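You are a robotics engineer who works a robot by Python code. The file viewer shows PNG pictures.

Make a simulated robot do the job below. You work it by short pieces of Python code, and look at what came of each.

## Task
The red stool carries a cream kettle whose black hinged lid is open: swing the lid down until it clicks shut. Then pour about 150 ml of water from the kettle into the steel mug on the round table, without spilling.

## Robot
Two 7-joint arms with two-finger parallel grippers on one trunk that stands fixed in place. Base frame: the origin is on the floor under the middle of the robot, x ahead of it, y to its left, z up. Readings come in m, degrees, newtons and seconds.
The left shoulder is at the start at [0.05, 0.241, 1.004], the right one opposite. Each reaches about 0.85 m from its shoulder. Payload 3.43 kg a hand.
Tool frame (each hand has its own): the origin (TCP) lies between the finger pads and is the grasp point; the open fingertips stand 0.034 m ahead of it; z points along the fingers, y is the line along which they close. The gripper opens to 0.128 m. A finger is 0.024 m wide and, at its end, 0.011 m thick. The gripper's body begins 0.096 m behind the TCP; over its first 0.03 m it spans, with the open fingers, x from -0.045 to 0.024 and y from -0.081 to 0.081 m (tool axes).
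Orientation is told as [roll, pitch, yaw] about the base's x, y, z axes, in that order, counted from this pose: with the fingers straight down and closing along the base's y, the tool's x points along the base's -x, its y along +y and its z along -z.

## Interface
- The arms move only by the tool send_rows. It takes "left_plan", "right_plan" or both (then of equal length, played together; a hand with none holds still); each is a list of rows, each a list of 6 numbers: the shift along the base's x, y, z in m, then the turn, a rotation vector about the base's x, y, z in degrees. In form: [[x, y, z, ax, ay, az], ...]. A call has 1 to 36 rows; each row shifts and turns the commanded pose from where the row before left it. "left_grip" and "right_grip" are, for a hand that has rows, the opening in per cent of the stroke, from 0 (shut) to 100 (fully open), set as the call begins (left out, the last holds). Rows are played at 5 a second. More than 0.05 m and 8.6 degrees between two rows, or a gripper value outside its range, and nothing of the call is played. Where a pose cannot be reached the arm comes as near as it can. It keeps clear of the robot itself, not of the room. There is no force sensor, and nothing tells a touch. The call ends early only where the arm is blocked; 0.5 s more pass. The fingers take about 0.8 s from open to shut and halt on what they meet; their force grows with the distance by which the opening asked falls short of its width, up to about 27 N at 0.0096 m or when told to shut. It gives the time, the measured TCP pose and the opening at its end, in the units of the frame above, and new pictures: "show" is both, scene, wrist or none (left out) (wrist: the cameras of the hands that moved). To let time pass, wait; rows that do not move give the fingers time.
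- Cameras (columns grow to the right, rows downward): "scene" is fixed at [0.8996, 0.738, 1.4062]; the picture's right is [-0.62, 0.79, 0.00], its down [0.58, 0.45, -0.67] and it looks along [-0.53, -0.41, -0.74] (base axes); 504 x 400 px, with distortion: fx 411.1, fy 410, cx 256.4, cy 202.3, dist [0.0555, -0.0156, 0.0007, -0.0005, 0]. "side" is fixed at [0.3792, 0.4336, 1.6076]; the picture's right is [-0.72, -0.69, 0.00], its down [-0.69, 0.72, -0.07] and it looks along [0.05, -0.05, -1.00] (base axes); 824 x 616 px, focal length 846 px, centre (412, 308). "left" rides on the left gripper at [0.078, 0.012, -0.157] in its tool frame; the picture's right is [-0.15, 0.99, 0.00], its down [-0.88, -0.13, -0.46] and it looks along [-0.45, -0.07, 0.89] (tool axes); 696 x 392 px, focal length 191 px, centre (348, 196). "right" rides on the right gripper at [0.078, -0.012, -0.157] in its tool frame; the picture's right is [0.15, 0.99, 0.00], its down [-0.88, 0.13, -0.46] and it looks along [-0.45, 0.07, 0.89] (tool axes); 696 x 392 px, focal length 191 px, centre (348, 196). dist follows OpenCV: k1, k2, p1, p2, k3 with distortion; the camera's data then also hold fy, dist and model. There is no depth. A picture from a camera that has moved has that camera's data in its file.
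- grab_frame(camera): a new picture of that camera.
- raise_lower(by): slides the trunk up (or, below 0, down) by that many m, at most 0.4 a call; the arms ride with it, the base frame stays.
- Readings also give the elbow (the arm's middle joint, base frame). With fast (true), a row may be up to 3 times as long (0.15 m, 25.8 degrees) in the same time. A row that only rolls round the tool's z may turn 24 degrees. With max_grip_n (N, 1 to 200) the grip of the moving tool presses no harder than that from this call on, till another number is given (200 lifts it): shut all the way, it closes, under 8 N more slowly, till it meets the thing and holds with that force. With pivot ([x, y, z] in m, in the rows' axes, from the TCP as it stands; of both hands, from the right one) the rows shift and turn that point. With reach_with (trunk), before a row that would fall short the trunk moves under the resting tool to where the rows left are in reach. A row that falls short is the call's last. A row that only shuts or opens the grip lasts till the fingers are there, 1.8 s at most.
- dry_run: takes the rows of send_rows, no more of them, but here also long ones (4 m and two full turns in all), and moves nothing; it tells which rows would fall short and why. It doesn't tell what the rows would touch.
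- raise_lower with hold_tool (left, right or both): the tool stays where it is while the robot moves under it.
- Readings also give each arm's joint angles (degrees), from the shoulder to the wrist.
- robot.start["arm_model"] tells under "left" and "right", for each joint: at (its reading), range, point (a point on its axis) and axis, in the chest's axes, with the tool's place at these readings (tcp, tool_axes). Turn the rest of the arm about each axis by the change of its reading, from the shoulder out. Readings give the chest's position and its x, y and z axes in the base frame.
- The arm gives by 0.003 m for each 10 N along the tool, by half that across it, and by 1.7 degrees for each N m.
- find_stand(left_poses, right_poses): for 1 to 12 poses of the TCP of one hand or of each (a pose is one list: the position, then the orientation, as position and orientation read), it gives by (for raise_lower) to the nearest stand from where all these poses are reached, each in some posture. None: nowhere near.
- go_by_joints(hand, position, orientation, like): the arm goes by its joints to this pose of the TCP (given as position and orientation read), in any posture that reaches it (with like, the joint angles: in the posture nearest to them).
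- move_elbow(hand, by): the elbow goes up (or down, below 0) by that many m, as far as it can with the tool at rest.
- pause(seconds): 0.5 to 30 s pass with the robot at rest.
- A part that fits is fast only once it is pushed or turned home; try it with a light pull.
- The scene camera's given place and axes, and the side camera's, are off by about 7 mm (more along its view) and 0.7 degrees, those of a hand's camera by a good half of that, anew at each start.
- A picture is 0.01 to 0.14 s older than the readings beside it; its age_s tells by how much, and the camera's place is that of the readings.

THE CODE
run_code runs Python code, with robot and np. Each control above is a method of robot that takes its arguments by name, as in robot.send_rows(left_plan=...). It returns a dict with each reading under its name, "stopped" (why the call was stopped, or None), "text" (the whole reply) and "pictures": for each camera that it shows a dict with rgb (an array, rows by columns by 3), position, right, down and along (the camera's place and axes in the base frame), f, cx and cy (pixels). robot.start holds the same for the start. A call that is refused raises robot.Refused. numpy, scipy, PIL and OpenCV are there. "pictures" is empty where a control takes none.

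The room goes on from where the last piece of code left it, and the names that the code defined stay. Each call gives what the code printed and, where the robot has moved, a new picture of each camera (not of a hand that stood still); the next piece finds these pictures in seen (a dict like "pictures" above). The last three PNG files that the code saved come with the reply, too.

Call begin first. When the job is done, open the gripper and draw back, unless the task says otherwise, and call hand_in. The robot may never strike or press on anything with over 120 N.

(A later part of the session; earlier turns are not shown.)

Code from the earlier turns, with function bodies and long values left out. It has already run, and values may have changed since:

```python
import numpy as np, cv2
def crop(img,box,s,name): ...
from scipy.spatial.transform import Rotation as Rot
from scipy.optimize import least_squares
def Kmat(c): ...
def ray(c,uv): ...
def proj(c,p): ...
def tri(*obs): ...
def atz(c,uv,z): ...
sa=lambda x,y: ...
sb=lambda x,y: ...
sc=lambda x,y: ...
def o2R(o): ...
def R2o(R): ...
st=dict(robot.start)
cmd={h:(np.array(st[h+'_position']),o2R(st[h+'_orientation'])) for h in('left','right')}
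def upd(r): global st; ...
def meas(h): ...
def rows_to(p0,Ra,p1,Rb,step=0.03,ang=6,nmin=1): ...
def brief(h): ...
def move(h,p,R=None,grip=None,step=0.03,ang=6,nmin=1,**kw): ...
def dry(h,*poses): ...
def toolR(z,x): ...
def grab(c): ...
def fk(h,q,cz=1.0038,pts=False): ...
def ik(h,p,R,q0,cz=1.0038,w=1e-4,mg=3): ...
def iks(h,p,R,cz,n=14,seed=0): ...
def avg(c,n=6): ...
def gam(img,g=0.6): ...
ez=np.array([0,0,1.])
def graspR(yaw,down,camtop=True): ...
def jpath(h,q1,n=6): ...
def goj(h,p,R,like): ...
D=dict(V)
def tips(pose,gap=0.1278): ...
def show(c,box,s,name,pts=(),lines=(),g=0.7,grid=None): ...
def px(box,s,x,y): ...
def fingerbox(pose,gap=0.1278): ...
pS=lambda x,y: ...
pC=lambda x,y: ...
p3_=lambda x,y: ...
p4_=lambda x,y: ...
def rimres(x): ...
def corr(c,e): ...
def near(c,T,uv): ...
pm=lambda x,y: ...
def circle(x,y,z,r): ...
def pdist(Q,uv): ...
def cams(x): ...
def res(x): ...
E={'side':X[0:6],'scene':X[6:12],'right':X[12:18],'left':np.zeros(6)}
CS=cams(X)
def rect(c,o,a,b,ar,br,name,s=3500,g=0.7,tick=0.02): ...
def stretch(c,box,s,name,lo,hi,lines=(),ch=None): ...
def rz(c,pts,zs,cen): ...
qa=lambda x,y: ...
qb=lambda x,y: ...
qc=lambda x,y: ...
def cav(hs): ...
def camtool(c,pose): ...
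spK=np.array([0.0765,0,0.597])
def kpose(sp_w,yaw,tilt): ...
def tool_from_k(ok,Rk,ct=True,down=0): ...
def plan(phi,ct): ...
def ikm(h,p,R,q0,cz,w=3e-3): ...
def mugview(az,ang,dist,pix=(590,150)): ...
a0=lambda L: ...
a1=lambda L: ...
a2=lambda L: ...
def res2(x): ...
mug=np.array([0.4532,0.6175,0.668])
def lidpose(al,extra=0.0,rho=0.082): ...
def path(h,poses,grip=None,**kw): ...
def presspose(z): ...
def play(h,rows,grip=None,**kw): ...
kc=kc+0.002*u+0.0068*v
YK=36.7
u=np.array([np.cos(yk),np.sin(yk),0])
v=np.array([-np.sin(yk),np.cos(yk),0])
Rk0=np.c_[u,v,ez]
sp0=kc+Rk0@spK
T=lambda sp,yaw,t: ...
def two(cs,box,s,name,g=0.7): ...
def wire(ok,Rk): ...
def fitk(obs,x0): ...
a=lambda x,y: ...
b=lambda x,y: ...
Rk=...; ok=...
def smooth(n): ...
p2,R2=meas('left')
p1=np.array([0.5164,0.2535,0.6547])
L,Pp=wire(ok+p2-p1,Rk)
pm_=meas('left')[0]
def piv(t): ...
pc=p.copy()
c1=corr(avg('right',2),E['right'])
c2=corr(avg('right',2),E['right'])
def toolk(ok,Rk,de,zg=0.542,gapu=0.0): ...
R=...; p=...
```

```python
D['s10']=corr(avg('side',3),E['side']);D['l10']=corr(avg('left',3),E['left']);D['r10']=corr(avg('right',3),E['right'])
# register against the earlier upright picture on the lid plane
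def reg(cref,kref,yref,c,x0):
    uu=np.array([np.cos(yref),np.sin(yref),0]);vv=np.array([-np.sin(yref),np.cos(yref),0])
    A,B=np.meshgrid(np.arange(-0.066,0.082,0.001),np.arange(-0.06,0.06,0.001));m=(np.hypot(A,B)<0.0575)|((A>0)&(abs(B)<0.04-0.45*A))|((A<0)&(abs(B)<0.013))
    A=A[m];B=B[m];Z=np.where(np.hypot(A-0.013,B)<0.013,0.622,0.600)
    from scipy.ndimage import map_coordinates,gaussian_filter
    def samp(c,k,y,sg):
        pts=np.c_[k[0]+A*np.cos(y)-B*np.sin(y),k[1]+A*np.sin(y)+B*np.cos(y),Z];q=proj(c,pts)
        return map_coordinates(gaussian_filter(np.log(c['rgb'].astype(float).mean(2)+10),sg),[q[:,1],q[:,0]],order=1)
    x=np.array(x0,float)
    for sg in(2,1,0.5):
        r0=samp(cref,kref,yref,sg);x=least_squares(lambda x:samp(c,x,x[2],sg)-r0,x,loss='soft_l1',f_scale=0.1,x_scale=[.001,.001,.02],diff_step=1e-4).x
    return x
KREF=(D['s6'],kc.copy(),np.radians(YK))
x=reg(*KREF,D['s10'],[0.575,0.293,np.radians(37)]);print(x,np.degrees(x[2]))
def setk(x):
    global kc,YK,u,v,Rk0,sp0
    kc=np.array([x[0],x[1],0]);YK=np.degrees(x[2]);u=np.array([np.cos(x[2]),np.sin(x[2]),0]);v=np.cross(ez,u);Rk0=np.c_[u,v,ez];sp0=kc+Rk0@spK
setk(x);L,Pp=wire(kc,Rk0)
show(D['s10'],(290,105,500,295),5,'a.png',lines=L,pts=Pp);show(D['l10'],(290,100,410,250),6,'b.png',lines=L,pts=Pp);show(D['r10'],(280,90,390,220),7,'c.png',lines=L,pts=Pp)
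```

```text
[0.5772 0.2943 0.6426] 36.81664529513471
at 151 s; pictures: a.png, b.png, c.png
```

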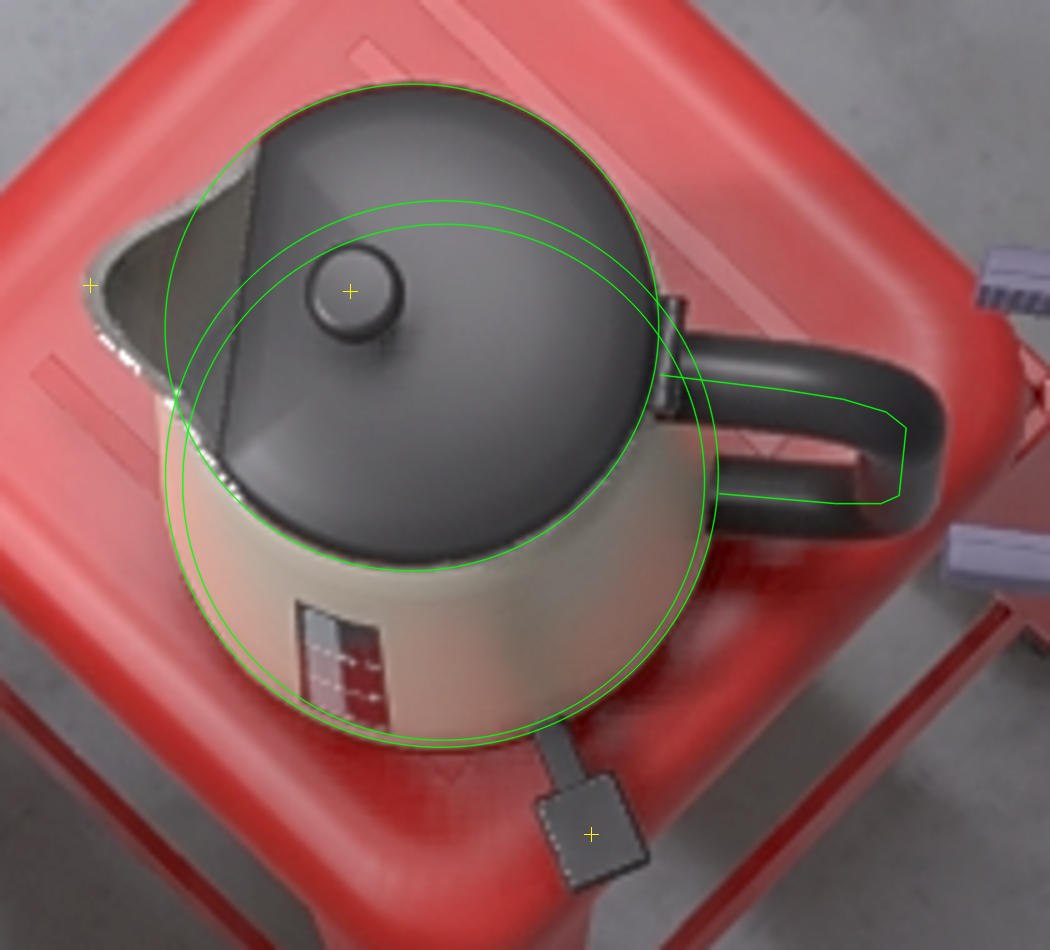

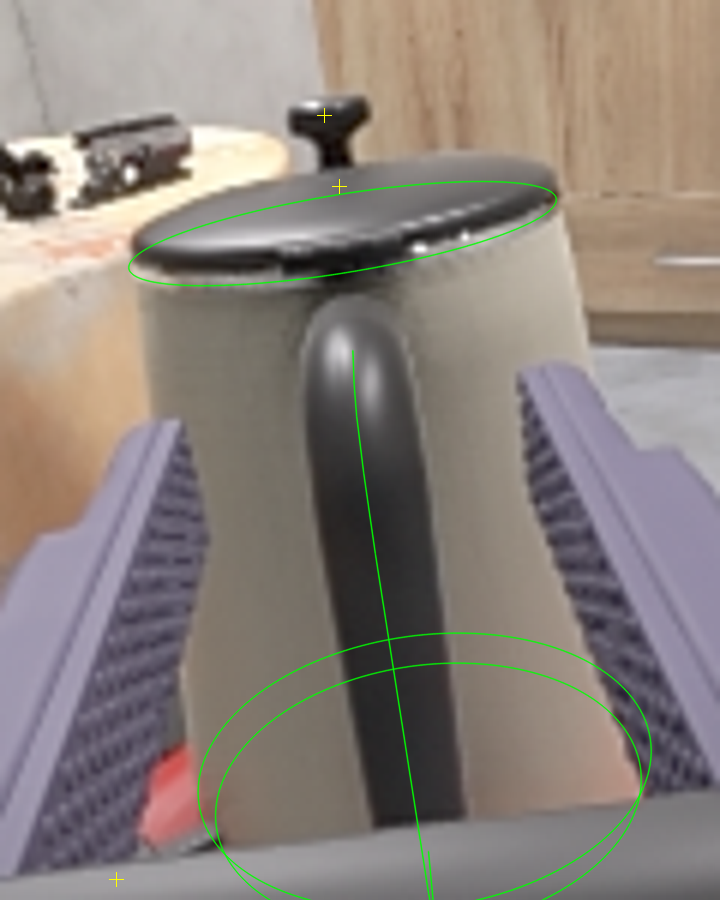

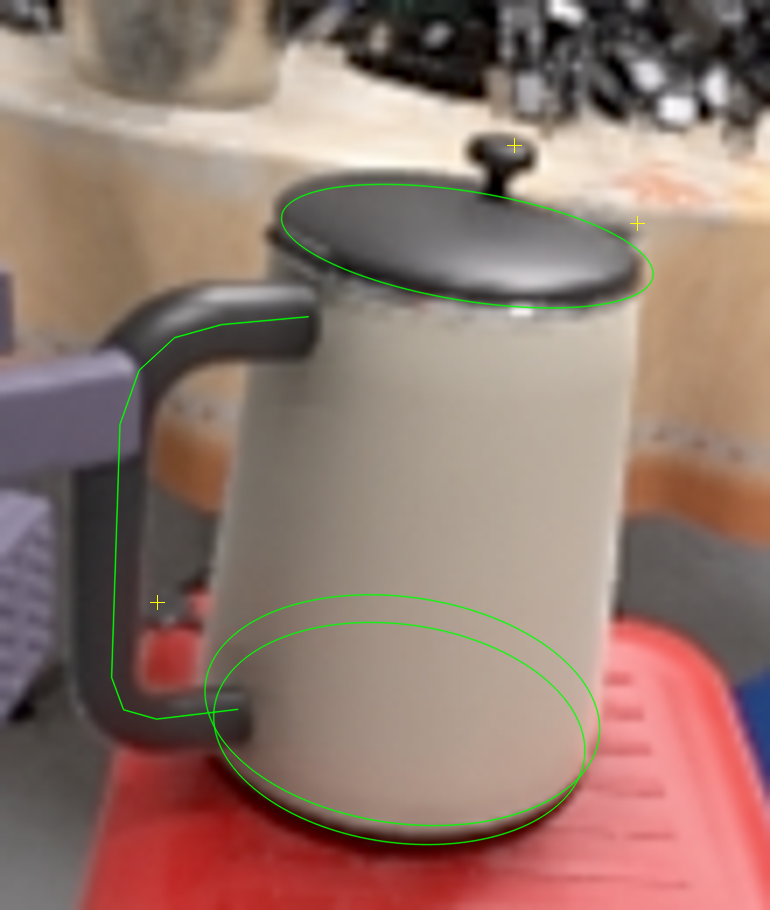

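```python
DE=47
PHI=100;hh=np.array([np.cos(np.radians(PHI)),np.sin(np.radians(PHI)),0]);spP=mug-0.02*hh+ez*0.024
T=lambda sp,yaw,t:toolk(*kpose(sp,yaw,t),DE,0.544)
G=T(sp0,YK,0);print(G[0],Rk0.T@(G[0]-kc))
p,R=cmd['left'];move('left',p+0.05*ez-0.01*u,graspR(YK,20))
move('right',[0.52,-0.10,0.66],graspR(75,10))
move('left',G[0]-0.07*u+0.05*ez,G[1])
r=upd(robot.raise_lower(by=0.22));brief('left');cmd['left']=meas('left');cmd['right']=meas('right')
WA=(sp0+ez*0.25,YK,0);WB=(np.array([0.56,0.47,0.83]),65,15);WC=(spP-0.035*hh+ez*0.085,92,40);WD=(spP+ez*0.025,PHI,58);WE=(spP,PHI,66)
dry('left',*[T(*w) for w in(WA,WB,WC,WD,WE,(spP,PHI,80))])
```

```text
[0.4954 0.233  0.5218] [-0.1023 -0.      0.5218]
left t 152.6 [0.4335, 0.1847, 0.6258] [-0.2, 70.2, -143.8] gap 0.0577 q [0.1, 10.8, -49.0, 107.8, 117.2, 90.6, 79.9] elb [0.0656, 0.2839, 0.6781] chest 0.9848 stop None
right t 153.8 [0.5182, -0.0979, 0.6592] [1.4, 80.3, -103.7] gap 0.1278 q [30.0, 39.4, -46.5, 76.3, -43.1, 50.3, -98.2] elb [0.1867, -0.4256, 0.7759] chest 0.9842 stop None
left t 155.2 [0.4388, 0.1894, 0.57] [0.1, 43.2, -143.4] gap 0.0577 q [1.7, 7.9, -35.7, 109.8, 146.4, 91.7, 67.7] elb [0.0757, 0.2725, 0.6779] chest 0.9847 stop None
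left t 158.5 [0.4377, 0.1897, 0.7891] [0.1, 43.2, -143.4] gap 0.0577 q [1.7, 8.0, -35.8, 109.8, 146.4, 91.6, 67.8] elb [0.0745, 0.2756, 0.895] chest 1.2033 stop None
every row is in reach
at 158 s; pictures: scene, right, left, side
```

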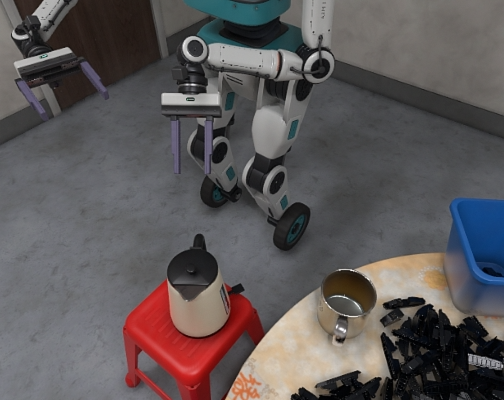

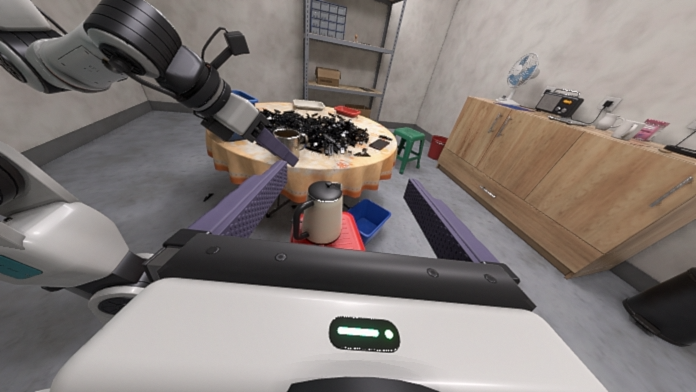

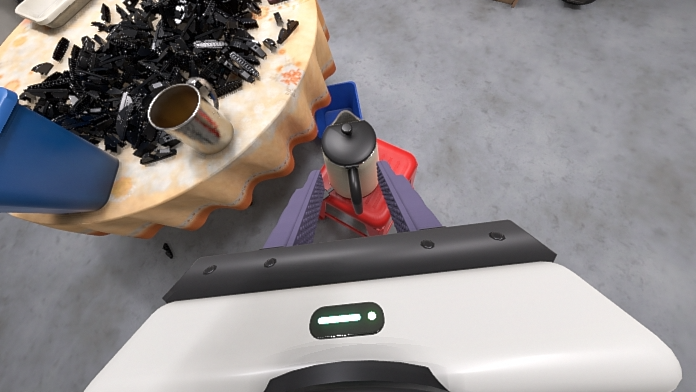

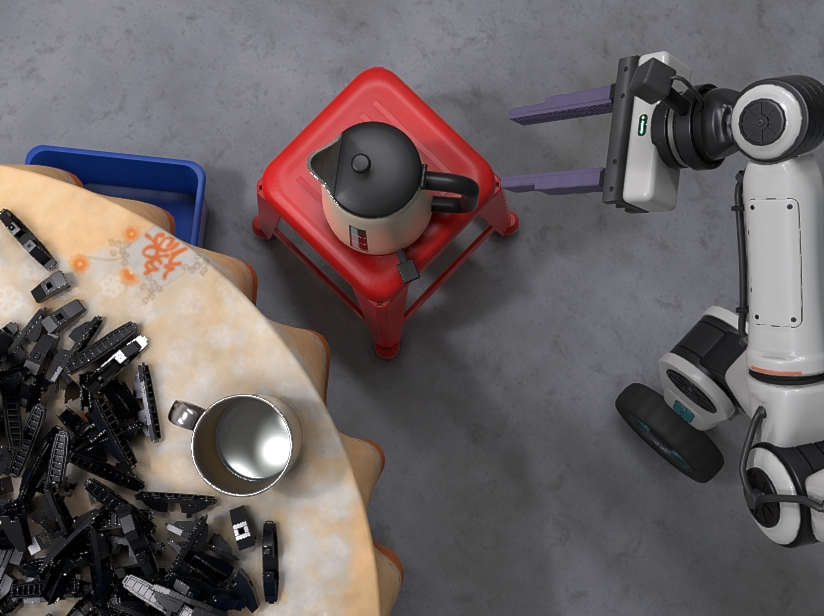

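```python
def kseg(w0,w1,n,Tf=None,sm=True):
    Tf=Tf or T;ss=smooth(n) if sm else np.arange(1,n+1)/n
    return [Tf(np.array(w0[0])+(np.array(w1[0])-w0[0])*s,w0[1]+(w1[1]-w0[1])*s,w0[2]+(w1[2]-w0[2])*s) for s in ss]
move('left',*T(*WA))
WF=(spP,PHI,72);WG=(spP,PHI,79)
for w0,w1,n in((WA,WB,14),(WB,WC,16),(WC,WD,12),(WD,WE,6),(WE,WF,5),(WF,WG,5)):path('left',kseg(w0,w1,n))
```

```text
left t 159.6 [0.4962, 0.2339, 0.7718] [-0.1, 42.7, -143.3] gap 0.0577 q [6.2, 6.5, -25.1, 100.0, 151.1, 82.1, 61.4] elb [0.1038, 0.269, 0.8947] chest 1.2032 stop None
left t 162.6 [0.479, 0.2962, 0.8044] [0.1, 27.8, -115.0] gap 0.0577 q [15.2, -4.4, -4.2, 98.2, 150.2, 101.5, 60.7] elb [0.1527, 0.2175, 0.9105] chest 1.2036 stop None
left t 166.3 [0.4688, 0.379, 0.8352] [0.2, 3.0, -88.0] gap 0.0577 q [39.3, -14.4, 41.7, 90.6, 140.5, 108.6, 47.5] elb [0.2547, 0.1763, 0.9808] chest 1.2036 stop None
left t 169.0 [0.4855, 0.4422, 0.8298] [-0.1, -15.1, -80.1] gap 0.0577 q [58.5, -2.5, 70.8, 70.7, 135.0, 105.8, 40.1] elb [0.3178, 0.2467, 1.0464] chest 1.2038 stop None
left t 170.7 [0.4826, 0.4582, 0.8258] [0.0, -22.8, -80.0] gap 0.0577 q [65.6, 3.9, 84.8, 62.6, 127.5, 103.9, 34.4] elb [0.3303, 0.2817, 1.0795] chest 1.2034 stop None
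left t 172.2 [0.4799, 0.4737, 0.8387] [0.0, -29.0, -80.1] gap 0.0577 q [69.1, 11.1, 90.4, 55.0, 124.6, 105.9, 33.3] elb [0.33, 0.3196, 1.096] chest 1.204 stop None
left t 173.4 [0.4769, 0.4915, 0.8537] [-0.4, -36.0, -79.8] gap 0.0577 q [70.2, 20.6, 93.6, 43.0, 125.6, 109.0, 35.8] elb [0.3166, 0.3679, 1.1051] chest 1.2039 stop None
at 173 s; pictures: scene, left, side
```

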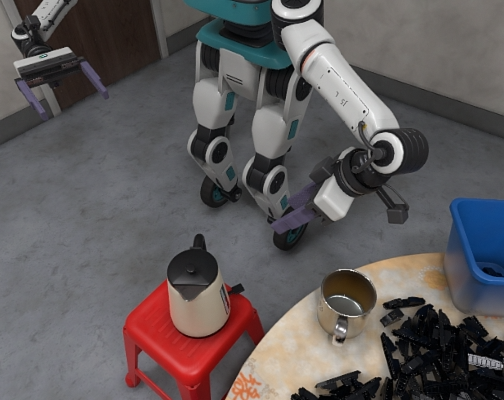

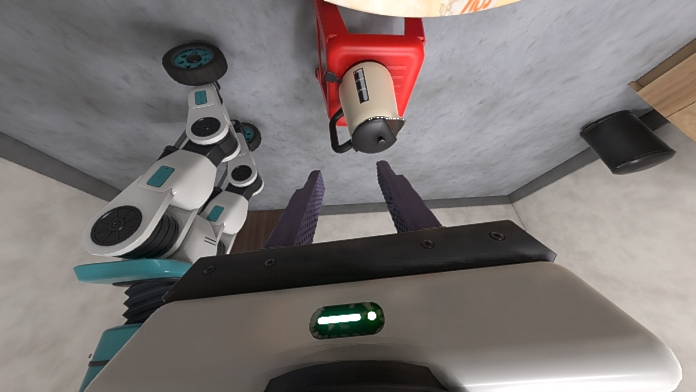

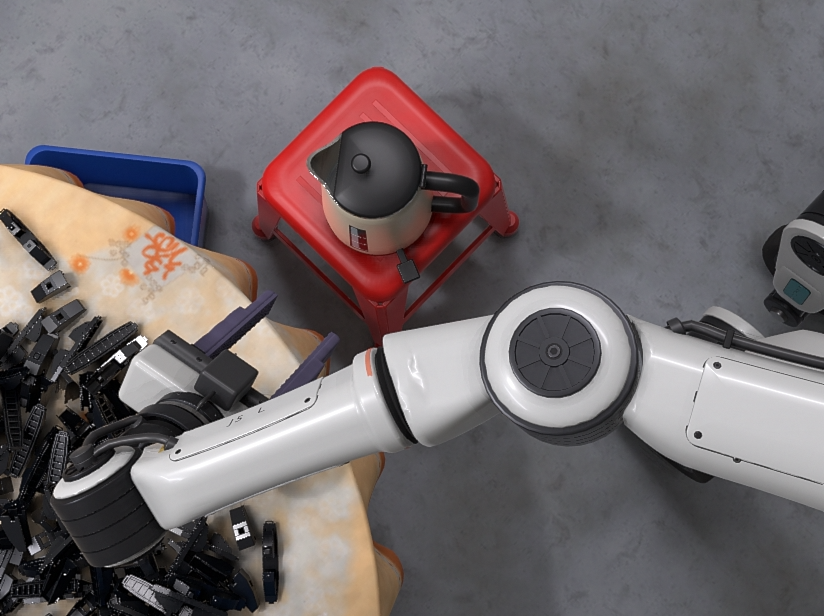

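```python
for w0,w1,n in((WG,WE,6),(WE,WD,5),(WD,WC,10),(WC,WB,14),(WB,WA,14)):path('left',kseg(w0,w1,n))
move('left',G[0]-0.07*u+0.26*ez,G[1],grip=42)
r=upd(robot.raise_lower(by=-0.22));brief('left');cmd['left']=meas('left');cmd['right']=meas('right')
move('right',[0.56,0.0,0.60],graspR(85,10))
move('left',G[0]-0.04*u+0.02*ez,G[1],step=0.012)
move('left',G[0]-0.006*u,G[1],step=0.006);upd(robot.pause(seconds=0.5))
p,R=meas('left');print('tcp in kettle frame',Rk0.T@(p-kc))
D['l11']=corr(avg('left',3),E['left']);D['r11']=corr(avg('right',3),E['right']);L,Pp=wire(kc,Rk0)
show(D['l11'],(260,0,440,250),4,'a.png',lines=L,pts=Pp);show(D['r11'],(250,60,390,220),6,'b.png',lines=L+fingerbox((p,R),st['left_finger_gap']))
```

```text
left t 175.0 [0.4819, 0.4594, 0.825] [-0.2, -23.0, -79.8] gap 0.0577 q [68.0, 4.2, 88.9, 61.9, 123.1, 101.8, 33.2] elb [0.3355, 0.2835, 1.089] chest 1.2039 stop None
left t 176.3 [0.4855, 0.442, 0.8314] [-0.1, -15.2, -79.8] gap 0.0577 q [67.7, -4.4, 85.0, 70.9, 120.5, 98.5, 34.2] elb [0.337, 0.2378, 1.0891] chest 1.2039 stop None
left t 179.7 [0.4691, 0.3785, 0.8351] [0.0, 2.8, -87.7] gap 0.0577 q [99.1, -19.1, 129.5, 89.9, 77.5, 51.5, 29.0] elb [0.3439, 0.1548, 1.2435] chest 1.2086 stop None
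NOTE None ["left hand out of reach, approached as far as the arm can: row 6 (row 6: the arm would meet the robot's body; short by 0.012 m and 4.0 degrees)"]
left t 181.7 [0.4722, 0.3487, 0.8283] [0.0, 9.0, -94.6] gap 0.0577 q [106.5, -19.1, 144.6, 92.5, 61.8, 34.8, 35.0] elb [0.3386, 0.1525, 1.2755] chest 1.2087 stop None
NOTE None ["left hand out of reach, approached as far as the arm can: row 1 (row 1: the arm would meet the robot's body; short by 0.012 m and 6.0 degrees)"]
left t 182.0 [0.4721, 0.3487, 0.8282] [0.0, 8.9, -94.6] gap 0.0577 q [106.5, -19.0, 144.6, 92.5, 61.8, 34.9, 34.9] elb [0.3386, 0.1525, 1.2755] chest 1.2087 stop None
NOTE None ["left hand out of reach, approached as far as the arm can: row 1 (row 1: the arm would meet the robot's body; short by 0.017 m and 6.0 degrees)"]
left t 182.6 [0.4721, 0.3489, 0.8281] [0.0, 8.9, -94.6] gap 0.0536 q [106.5, -19.0, 144.6, 92.5, 61.8, 34.9, 34.9] elb [0.3386, 0.1525, 1.2755] chest 1.2087 stop None
left t 185.9 [0.4731, 0.3496, 0.6078] [0.0, 8.9, -94.6] gap 0.0536 q [106.5, -18.8, 144.9, 92.4, 61.6, 34.6, 35.1] elb [0.3356, 0.1528, 1.0594] chest 0.9905 stop None
right t 187.5 [0.5586, 0.0008, 0.6008] [-0.6, 79.8, -95.4] gap 0.1278 q [45.5, 10.6, -51.1, 30.2, -47.0, 68.4, -112.8] elb [0.2786, -0.2822, 0.782] chest 0.9892 stop None
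NOTE None ["left hand out of reach, approached as far as the arm can: row 1 (row 1: the arm would meet the robot's body; short by 0.012 m and 5.0 degrees)"]
left t 187.8 [0.4731, 0.3496, 0.6075] [0.0, 8.9, -94.6] gap 0.0536 q [106.8, -18.9, 144.8, 92.6, 61.5, 34.8, 35.1] elb [0.3413, 0.1511, 1.0586] chest 0.9892 stop None
NOTE None ["left hand out of reach, approached as far as the arm can: row 1 (row 1: the arm would meet the robot's body; short by 0.006 m and 2.0 degrees)"]
left t 188.1 [0.473, 0.3496, 0.6074] [0.0, 8.9, -94.6] gap 0.0536 q [106.8, -18.9, 144.8, 92.6, 61.5, 34.8, 35.1] elb [0.3413, 0.1511, 1.0586] chest 0.9892 stop None
tcp in kettle frame [-0.0503  0.1068  0.6074]
at 189 s; pictures: scene, right, left, side, a.png, b.png
```

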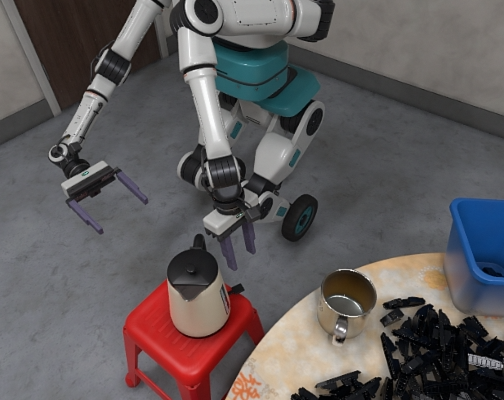

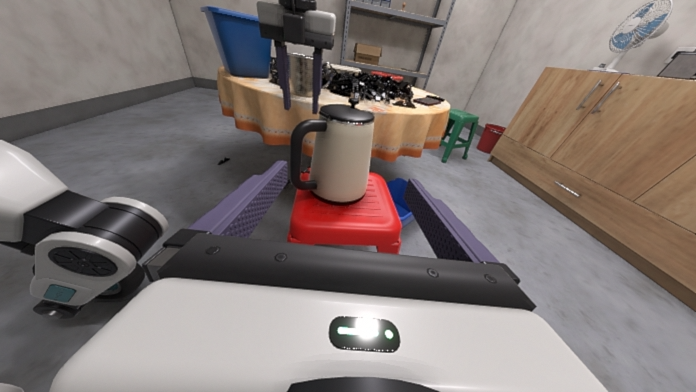

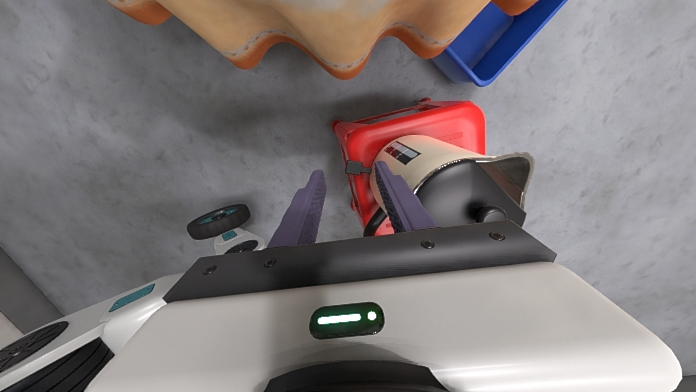

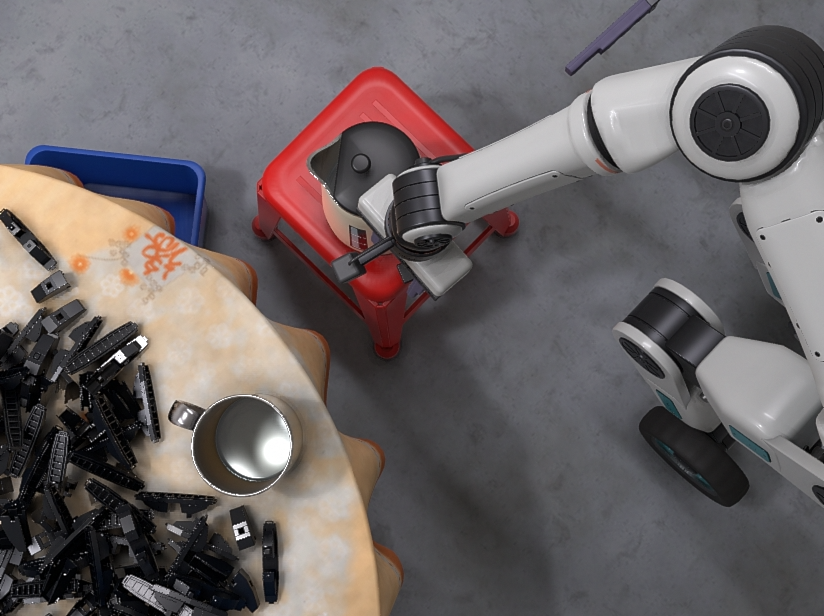

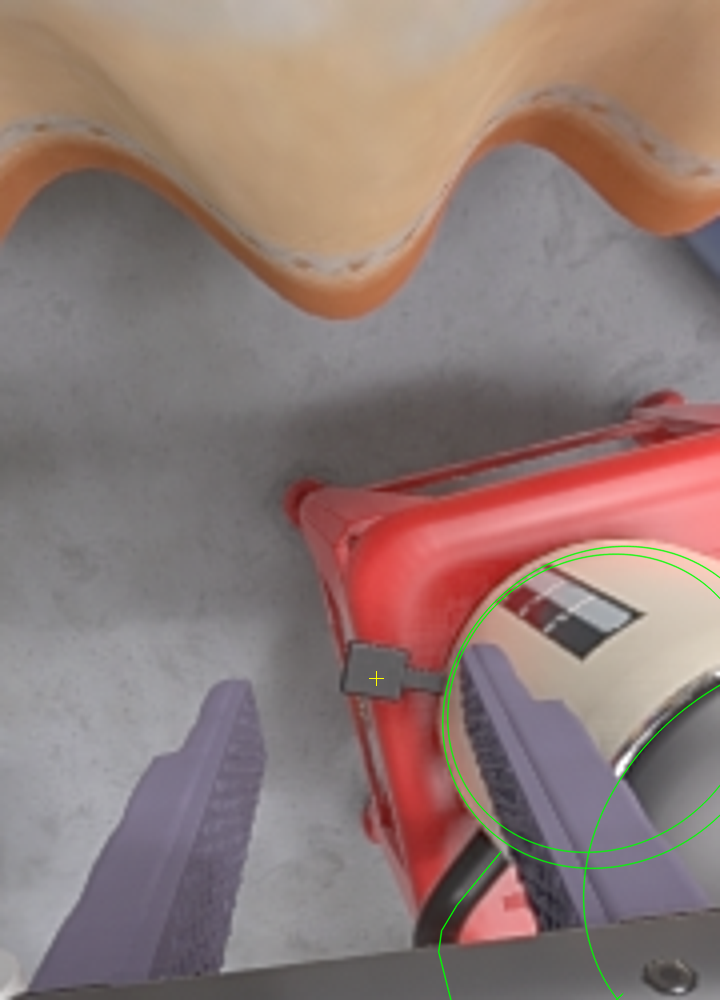

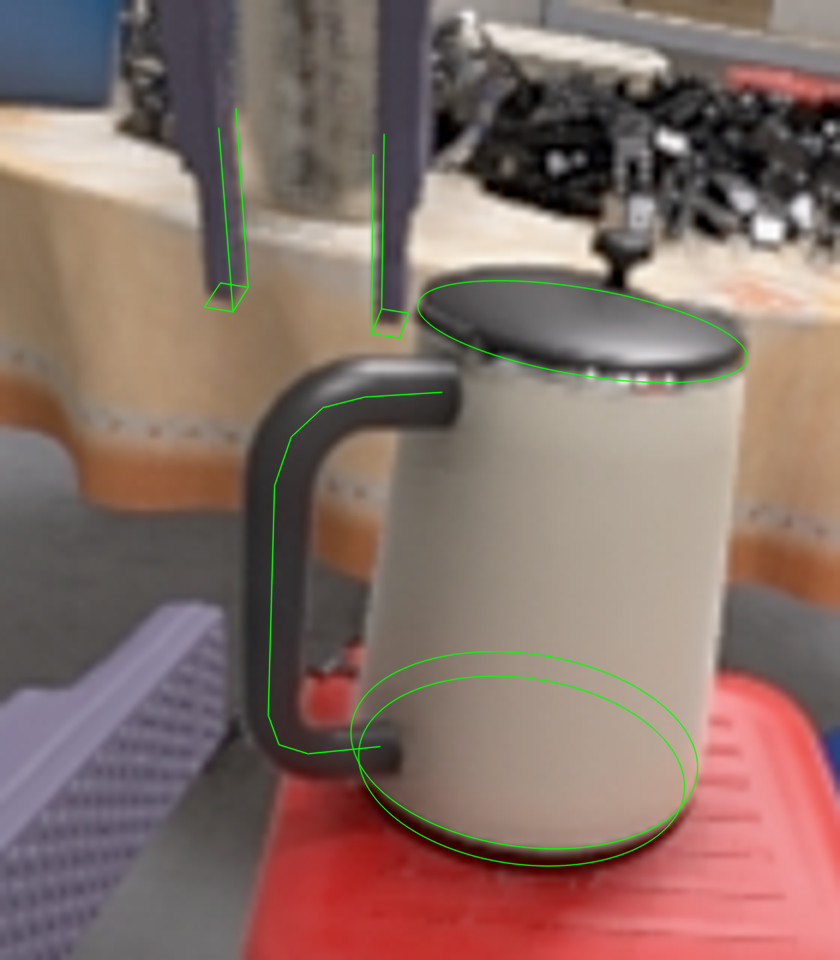

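```python
_play=play
def play(h,rows,grip=None,**kw):
    for i in range(0,len(rows),36):
        a={h+'_plan':rows[i:i+36]}
        if grip is not None:a[h+'_grip']=grip
        r=upd(robot.send_rows(**a,**kw))
        extra=[l for l in r['text'].split('\n') if not l.startswith(('time','left_','right_','trunk travel','chest ','left joints allow','right joints allow'))]
        if r['stopped'] or extra:
            cmd[h]=meas(h);brief(h);raise RuntimeError(str((r['stopped'],extra)))
        p,R=cmd[h]
        for w in rows[i:i+36]:
            p=p+np.array(w[:3]);R=Rot.from_rotvec(w[3:],degrees=True).as_matrix()@R
        cmd[h]=(p,R)
    return r
def trunk(by,**kw):
    r=upd(robot.raise_lower(by=float(by),**kw));cmd['left']=meas('left');cmd['right']=meas('right');brief('left');return r
print(reg(*KREF,corr(avg('side',2),E['side']),[0.577,0.294,np.radians(37)]))
move('right',[0.52,-0.12,0.66],graspR(75,10))
trunk(0.235)
cz=st['chest position'][2]
def swivel(p,R,cz,q0,j1s):
    out=[];q=np.array(q0,float)
    for j1 in j1s:
        def f(y):
            a,b=fk('left',np.r_[j1,y],cz);return np.r_[a-p,0.3*Rot.from_matrix(b@R.T).as_rotvec()]
        s=least_squares(f,q[1:],x_scale=50,max_nfev=30)
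        if np.linalg.norm(s.fun)<1e-3:q=np.r_[j1,s.x];out.append(q.round(0))
    return out
for nm,w in(('C92',WC),('C80',(mug+[-0.005,-0.02,0.11],80,40)),('C95near',(mug+[0,-0.005,0.085],95,42)),('C25',(mug+[0,-0.03,0.15],80,25))):
    print(nm,fk('left',ik('left',*T(*w),np.array([39,-14,41,90,140,108,47.]),cz)[0],cz,True)[2][5])
    for q in swivel(*T(*w),cz,[60,-18,60,90,125,95,45],np.arange(60,5,-8)):print('  ',q)
```

```text
[0.5774 0.2942 0.6487]
right t 190.1 [0.52, -0.1173, 0.6593] [-0.2, 79.9, -105.0] gap 0.1278 q [30.3, 40.6, -46.5, 74.1, -41.6, 52.8, -99.6] elb [0.1834, -0.4346, 0.7849] chest 0.9897 stop None
left t 193.6 [0.4717, 0.3488, 0.8415] [0.0, 8.9, -94.6] gap 0.0536 q [106.8, -18.7, 144.9, 92.6, 61.4, 34.7, 35.1] elb [0.3394, 0.1509, 1.2934] chest 1.2225 stop None
C92 [0.4704 0.3658 1.07  ]
   [ 60. -27.  76.  89. 115.  87.  33.]
   [ 52. -24.  64.  89. 123.  93.  37.]
   [ 44. -20.  52.  89. 132. 101.  43.]
   [ 36. -12.  38.  89. 146. 108.  51.]
   [ 28.   2.  20.  89. 169. 115.  68.]
C80 [0.4146 0.4028 1.071 ]
   [ 60. -26.  81.  99. 117.  87.   9.]
   [ 52. -24.  71.  99. 123.  94.  13.]
   [ 44. -20.  61.  99. 131. 100.  18.]
   [ 36. -15.  50.  99. 140. 107.  25.]
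   [ 28.  -7.  38.  99. 153. 113.  35.]
   [ 20.   6.  24.  99. 174. 118.  52.]
C95near [0.4702 0.4259 1.0527]
   [ 60. -17.  78.  81. 118.  87.  33.]
   [ 52. -14.  67.  81. 128.  94.  38.]
   [ 44. -10.  54.  81. 139. 101.  44.]
   [ 36.  -2.  40.  81. 154. 107.  54.]
   [ 28.  11.  22.  81. 178. 111.  70.]
C25 [0.4076 0.3248 1.0498]
   [ 60. -39.  85. 104. 111.  65.  15.]
   [ 52. -38.  75. 104. 115.  71.  18.]
   [ 44. -35.  64. 104. 119.  77.  22.]
   [ 36. -31.  53. 104. 125.  84.  26.]
   [ 28. -25.  42. 104. 132.  92.  32.]
   [ 20. -14.  29. 104. 143. 101.  42.]
   [ 12.  12.   6. 104. 172. 112.  69.]
at 194 s; pictures: scene, right, left, side
```

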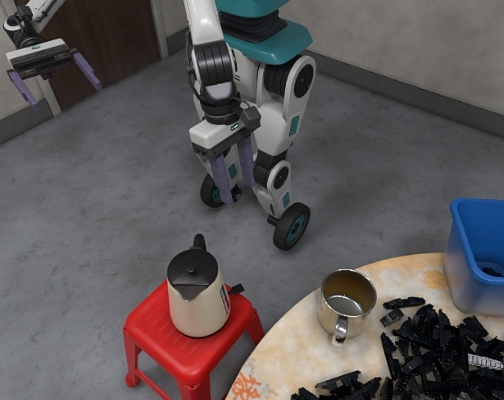

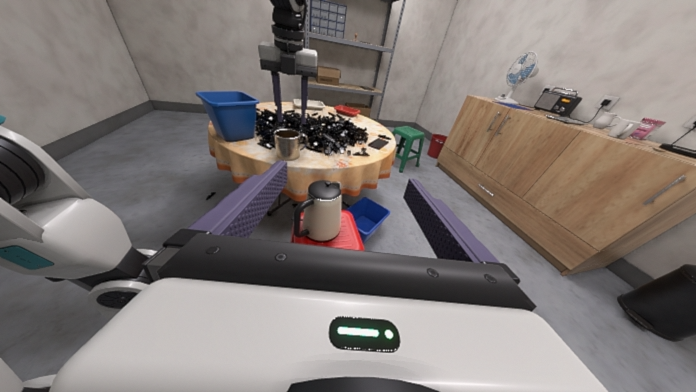

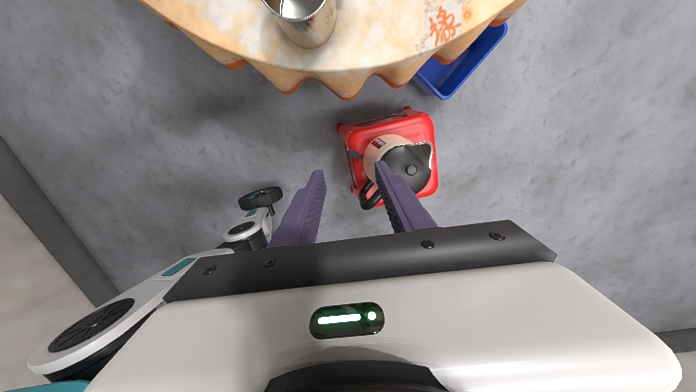

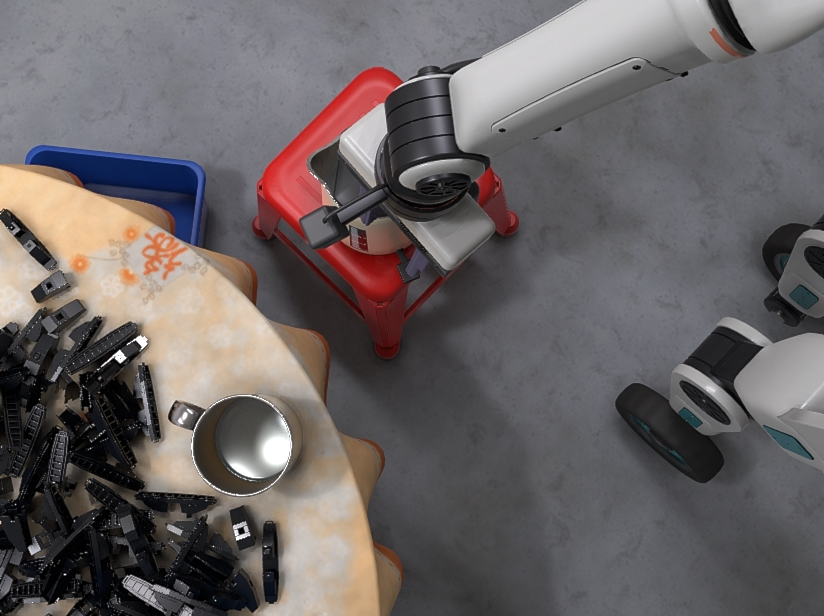

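```python
WA=(sp0+ez*0.21,YK,0);WB=(np.array([0.555,0.485,0.775]),72,18);WC=(mug-0.028*hh+ez*0.062,97,44);WD=(spP+ez*0.02,PHI,57)
for nm,w in(('A',WA),('B',WB),('C',WC),('D',WD)):
    print(nm)
    for q in swivel(*T(*w),cz,[60,-18,60,90,125,95,45] if nm in'CD' else [30,-20,20,90,125,85,60],np.arange(68,25,-8) if nm in'CD' else np.arange(36,0,-6)):print('  ',q)
move('left',*T(*WC),step=0.02,ang=4)
move('left',*T(*WD),step=0.02,ang=4)
r=upd(robot.move_elbow(hand='left',by=1.05-st['left_elbow'][2]));brief('left');print(r['text'][-300:])
```

```text
A
   [ 36. -56.  77.  90. 128.  15.  -7.]
   [ 30. -55.  69.  90. 124.  18.   0.]
   [ 24. -54.  60.  90. 122.  21.   7.]
   [ 18. -51.  51.  90. 121.  25.  13.]
   [ 12. -47.  40.  90. 121.  30.  19.]
   [  6. -41.  28.  90. 122.  37.  26.]
B
   [ 36. -39.  53.  82. 111.  63.  45.]
   [ 30. -34.  42.  82. 118.  70.  48.]
   [ 24. -27.  28.  82. 127.  78.  53.]
C
   [ 68. -18.  92.  78. 110.  78.  34.]
   [ 60. -17.  80.  78. 119.  85.  38.]
   [ 52. -15.  68.  78. 129.  92.  42.]
   [ 44. -11.  54.  78. 140.  99.  49.]
   [ 36.  -3.  39.  78. 156. 105.  58.]
   [ 28.  11.  19.  78. 182. 108.  76.]
D
   [ 68.  -5.  90.  69. 118.  92.  34.]
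   [ 60.  -4.  78.  69. 130.  99.  38.]
   [ 52.  -1.  65.  69. 144. 105.  45.]
   [ 44.   4.  51.  69. 160. 110.  54.]
   [ 36.  12.  34.  69. 182. 111.  67.]
   [ 28.  36.  -0.  69. 226. 101.  91.]
left t 194.9 [0.4812, 0.4123, 0.7999] [-0.1, -1.1, -82.9] gap 0.0536 q [94.5, -4.6, 137.1, 76.8, 71.4, 47.4, 34.0] elb [0.3574, 0.2295, 1.2379] chest 1.2286 stop None
left t 196.1 [0.4841, 0.4395, 0.8221] [-0.1, -13.7, -79.9] gap 0.0536 q [93.3, 5.1, 132.5, 69.2, 76.6, 63.8, 30.2] elb [0.3592, 0.2833, 1.2302] chest 1.2244 stop None
left t 198.0 [0.4843, 0.4394, 0.8224] [-0.1, -13.7, -80.0] gap 0.0536 q [54.2, -2.4, 68.8, 68.7, 139.3, 102.6, 42.6] elb [0.3049, 0.2446, 1.0497] chest 1.2287 stop None
80.0, -104.8]
right_finger_gap: 0.1278
right_joint angles: [30.3, 40.2, -46.6, 73.2, -41.3, 53.2, -100.5]
right_elbow: [0.1845, -0.4278, 1.0203]
trunk travel left (down, up): [-0.4, 0.002]
chest position: [0.0011, 0.0005, 1.2287]
chest axes: [[1.0, 0.0, 0.0], [0.0, 1.0, 0.0001], [0.0, -0.0001, 1.0]]
at 198 s; pictures: scene, left, side
```

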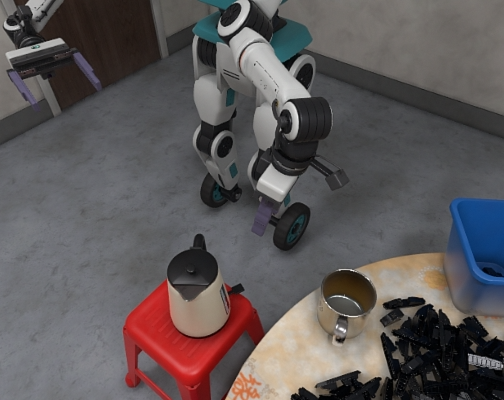

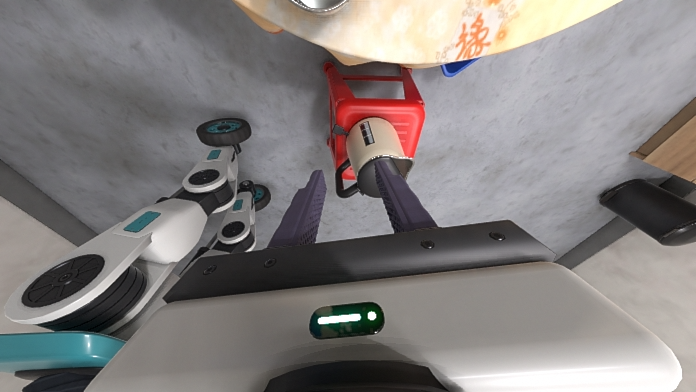

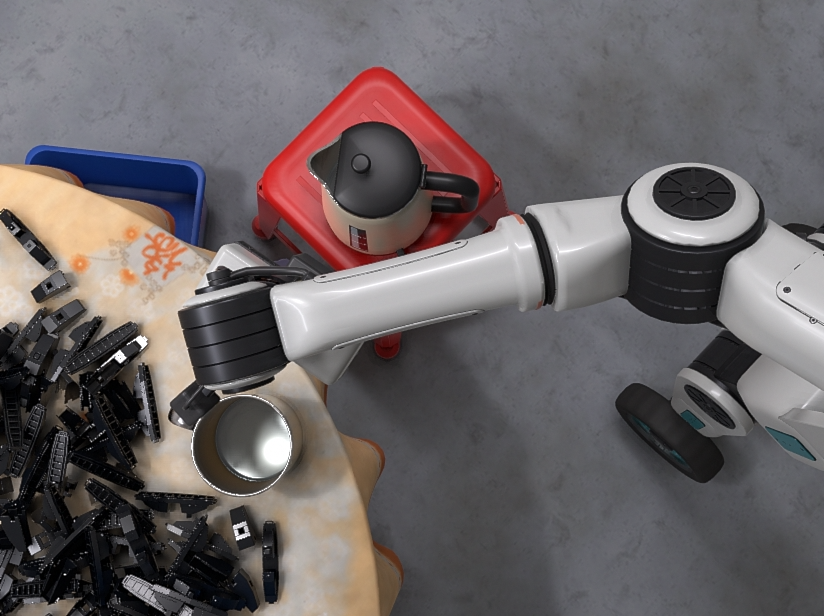

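```python
def rows_for(h,poses,step=0.03,ang=6):
    p0,Ra=cmd[h];rows=[]
    for p,R in poses:
        rows+=rows_to(p0,Ra,p,R,step,ang);p0,Ra=np.array(p),R
    return rows
def safe(h,poses,**kw):
    rows=rows_for(h,poses);assert len(rows)<=36
    t=robot.dry_run(**{h+'_plan':rows})['text']
    if not t.startswith('every row'):raise RuntimeError(t)
    r=play(h,rows,**kw);brief(h);return r
def mixw(w0,w1,s): return (np.array(w0[0])+(np.array(w1[0])-w0[0])*s,w0[1]+(w1[1]-w0[1])*s,w0[2]+(w1[2]-w0[2])*s)
safe('left',kseg(WD,WC,10))
r=upd(robot.move_elbow(hand='left',by=0.99-st['left_elbow'][2]));brief('left')
WBC=mixw(WB,WC,0.5)
safe('left',kseg(WC,WBC,10));safe('left',kseg(WBC,WB,10));safe('left',kseg(WB,WA,16))
```

```text
left t 200.2 [0.4831, 0.4118, 0.8009] [-0.2, -0.9, -83.0] gap 0.0536 q [49.4, -13.5, 63.7, 76.6, 132.1, 93.5, 44.4] elb [0.2888, 0.1854, 1.0345] chest 1.2291 stop None
left t 201.2 [0.4826, 0.4117, 0.8008] [-0.2, -0.6, -83.1] gap 0.0536 q [37.3, -4.6, 42.1, 76.7, 152.8, 102.9, 56.7] elb [0.2498, 0.2283, 0.9878] chest 1.2285 stop None
left t 203.4 [0.4889, 0.3476, 0.7815] [0.0, 11.9, -95.4] gap 0.0536 q [29.6, -14.5, 30.0, 81.3, 143.6, 94.3, 56.5] elb [0.2139, 0.1723, 0.9739] chest 1.2284 stop None
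left t 206.0 [0.4954, 0.3023, 0.7605] [-0.1, 25.1, -107.9] gap 0.0536 q [19.0, -11.9, 8.0, 81.6, 143.2, 88.6, 64.5] elb [0.1683, 0.1777, 0.9477] chest 1.2282 stop None
left t 210.0 [0.4955, 0.2339, 0.7335] [-0.2, 43.0, -143.6] gap 0.0536 q [3.0, 1.5, -20.7, 88.8, 144.6, 69.3, 64.0] elb [0.0833, 0.2399, 0.9192] chest 1.229 stop None
at 210 s; pictures: scene, left, side
```

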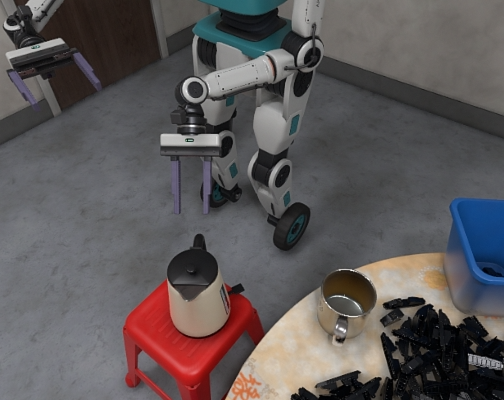

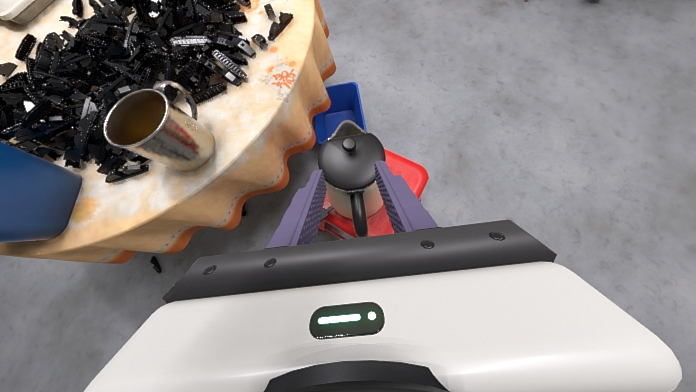

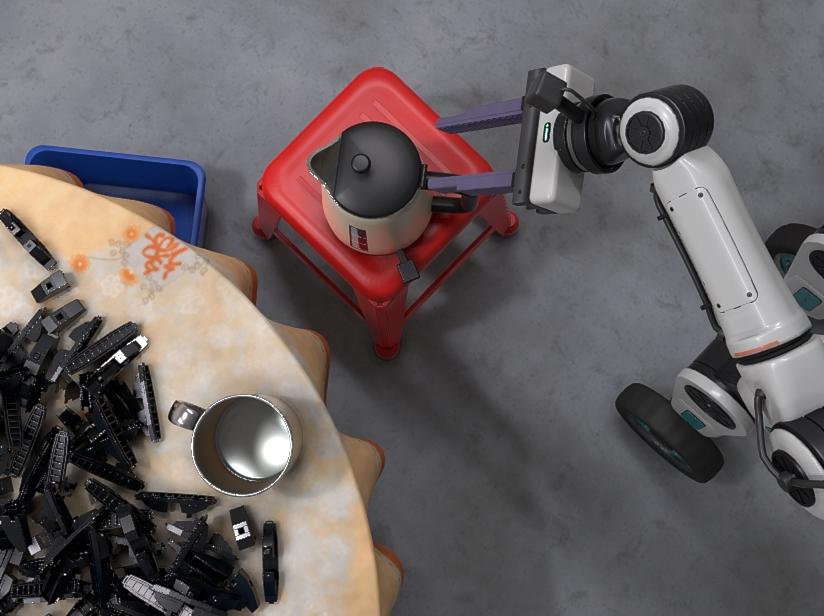

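```python
safe('left',[(G[0]-0.07*u+0.22*ez,G[1])])
trunk(-0.19)
safe('right',[(np.array([0.55,-0.01,0.67]),graspR(85,15))])
move('left',G[0]-0.04*u+0.02*ez,G[1],step=0.012)
move('left',G[0]-0.006*u,G[1],step=0.006);upd(robot.pause(seconds=0.5))
p,R=meas('left');print('tcp in kettle frame',Rk0.T@(p-kc))
D['l11']=corr(avg('left',3),E['left']);D['r11']=corr(avg('right',3),E['right']);L,Pp=wire(kc,Rk0)
show(D['l11'],(260,0,440,250),4,'a.png',lines=L,pts=Pp);show(D['r11'],(250,80,390,230),6,'b.png',lines=L+fingerbox((p,R),st['left_finger_gap']))
```

```text
left t 211.3 [0.4382, 0.1903, 0.744] [-0.2, 43.1, -143.6] gap 0.0536 q [-2.4, 4.0, -31.6, 97.6, 141.6, 78.2, 71.4] elb [0.0556, 0.2489, 0.9173] chest 1.2294 stop None
left t 214.2 [0.4395, 0.1909, 0.5549] [-0.2, 43.0, -143.7] gap 0.0536 q [-2.2, 4.0, -31.6, 97.4, 141.8, 78.2, 71.5] elb [0.0549, 0.2525, 0.7324] chest 1.0401 stop None
right t 215.5 [0.5495, -0.0087, 0.6717] [-0.4, 74.9, -95.1] gap 0.1278 q [43.8, 20.0, -55.4, 49.9, -50.0, 59.8, -101.0] elb [0.262, -0.3328, 0.8325] chest 1.04 stop None
left t 216.6 [0.4622, 0.2107, 0.5415] [0.1, 43.1, -142.8] gap 0.0536 q [0.7, 4.5, -28.9, 92.4, 143.9, 74.6, 71.6] elb [0.0718, 0.2563, 0.7309] chest 1.04 stop None
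left t 218.4 [0.4897, 0.23, 0.5216] [0.4, 42.9, -142.4] gap 0.0536 q [4.8, 5.8, -27.3, 84.9, 146.7, 69.6, 72.7] elb [0.0955, 0.2653, 0.7334] chest 1.0385 stop None
tcp in kettle frame [-0.1086  0.0009  0.5219]
at 219 s; pictures: scene, right, left, side, a.png, b.png
```

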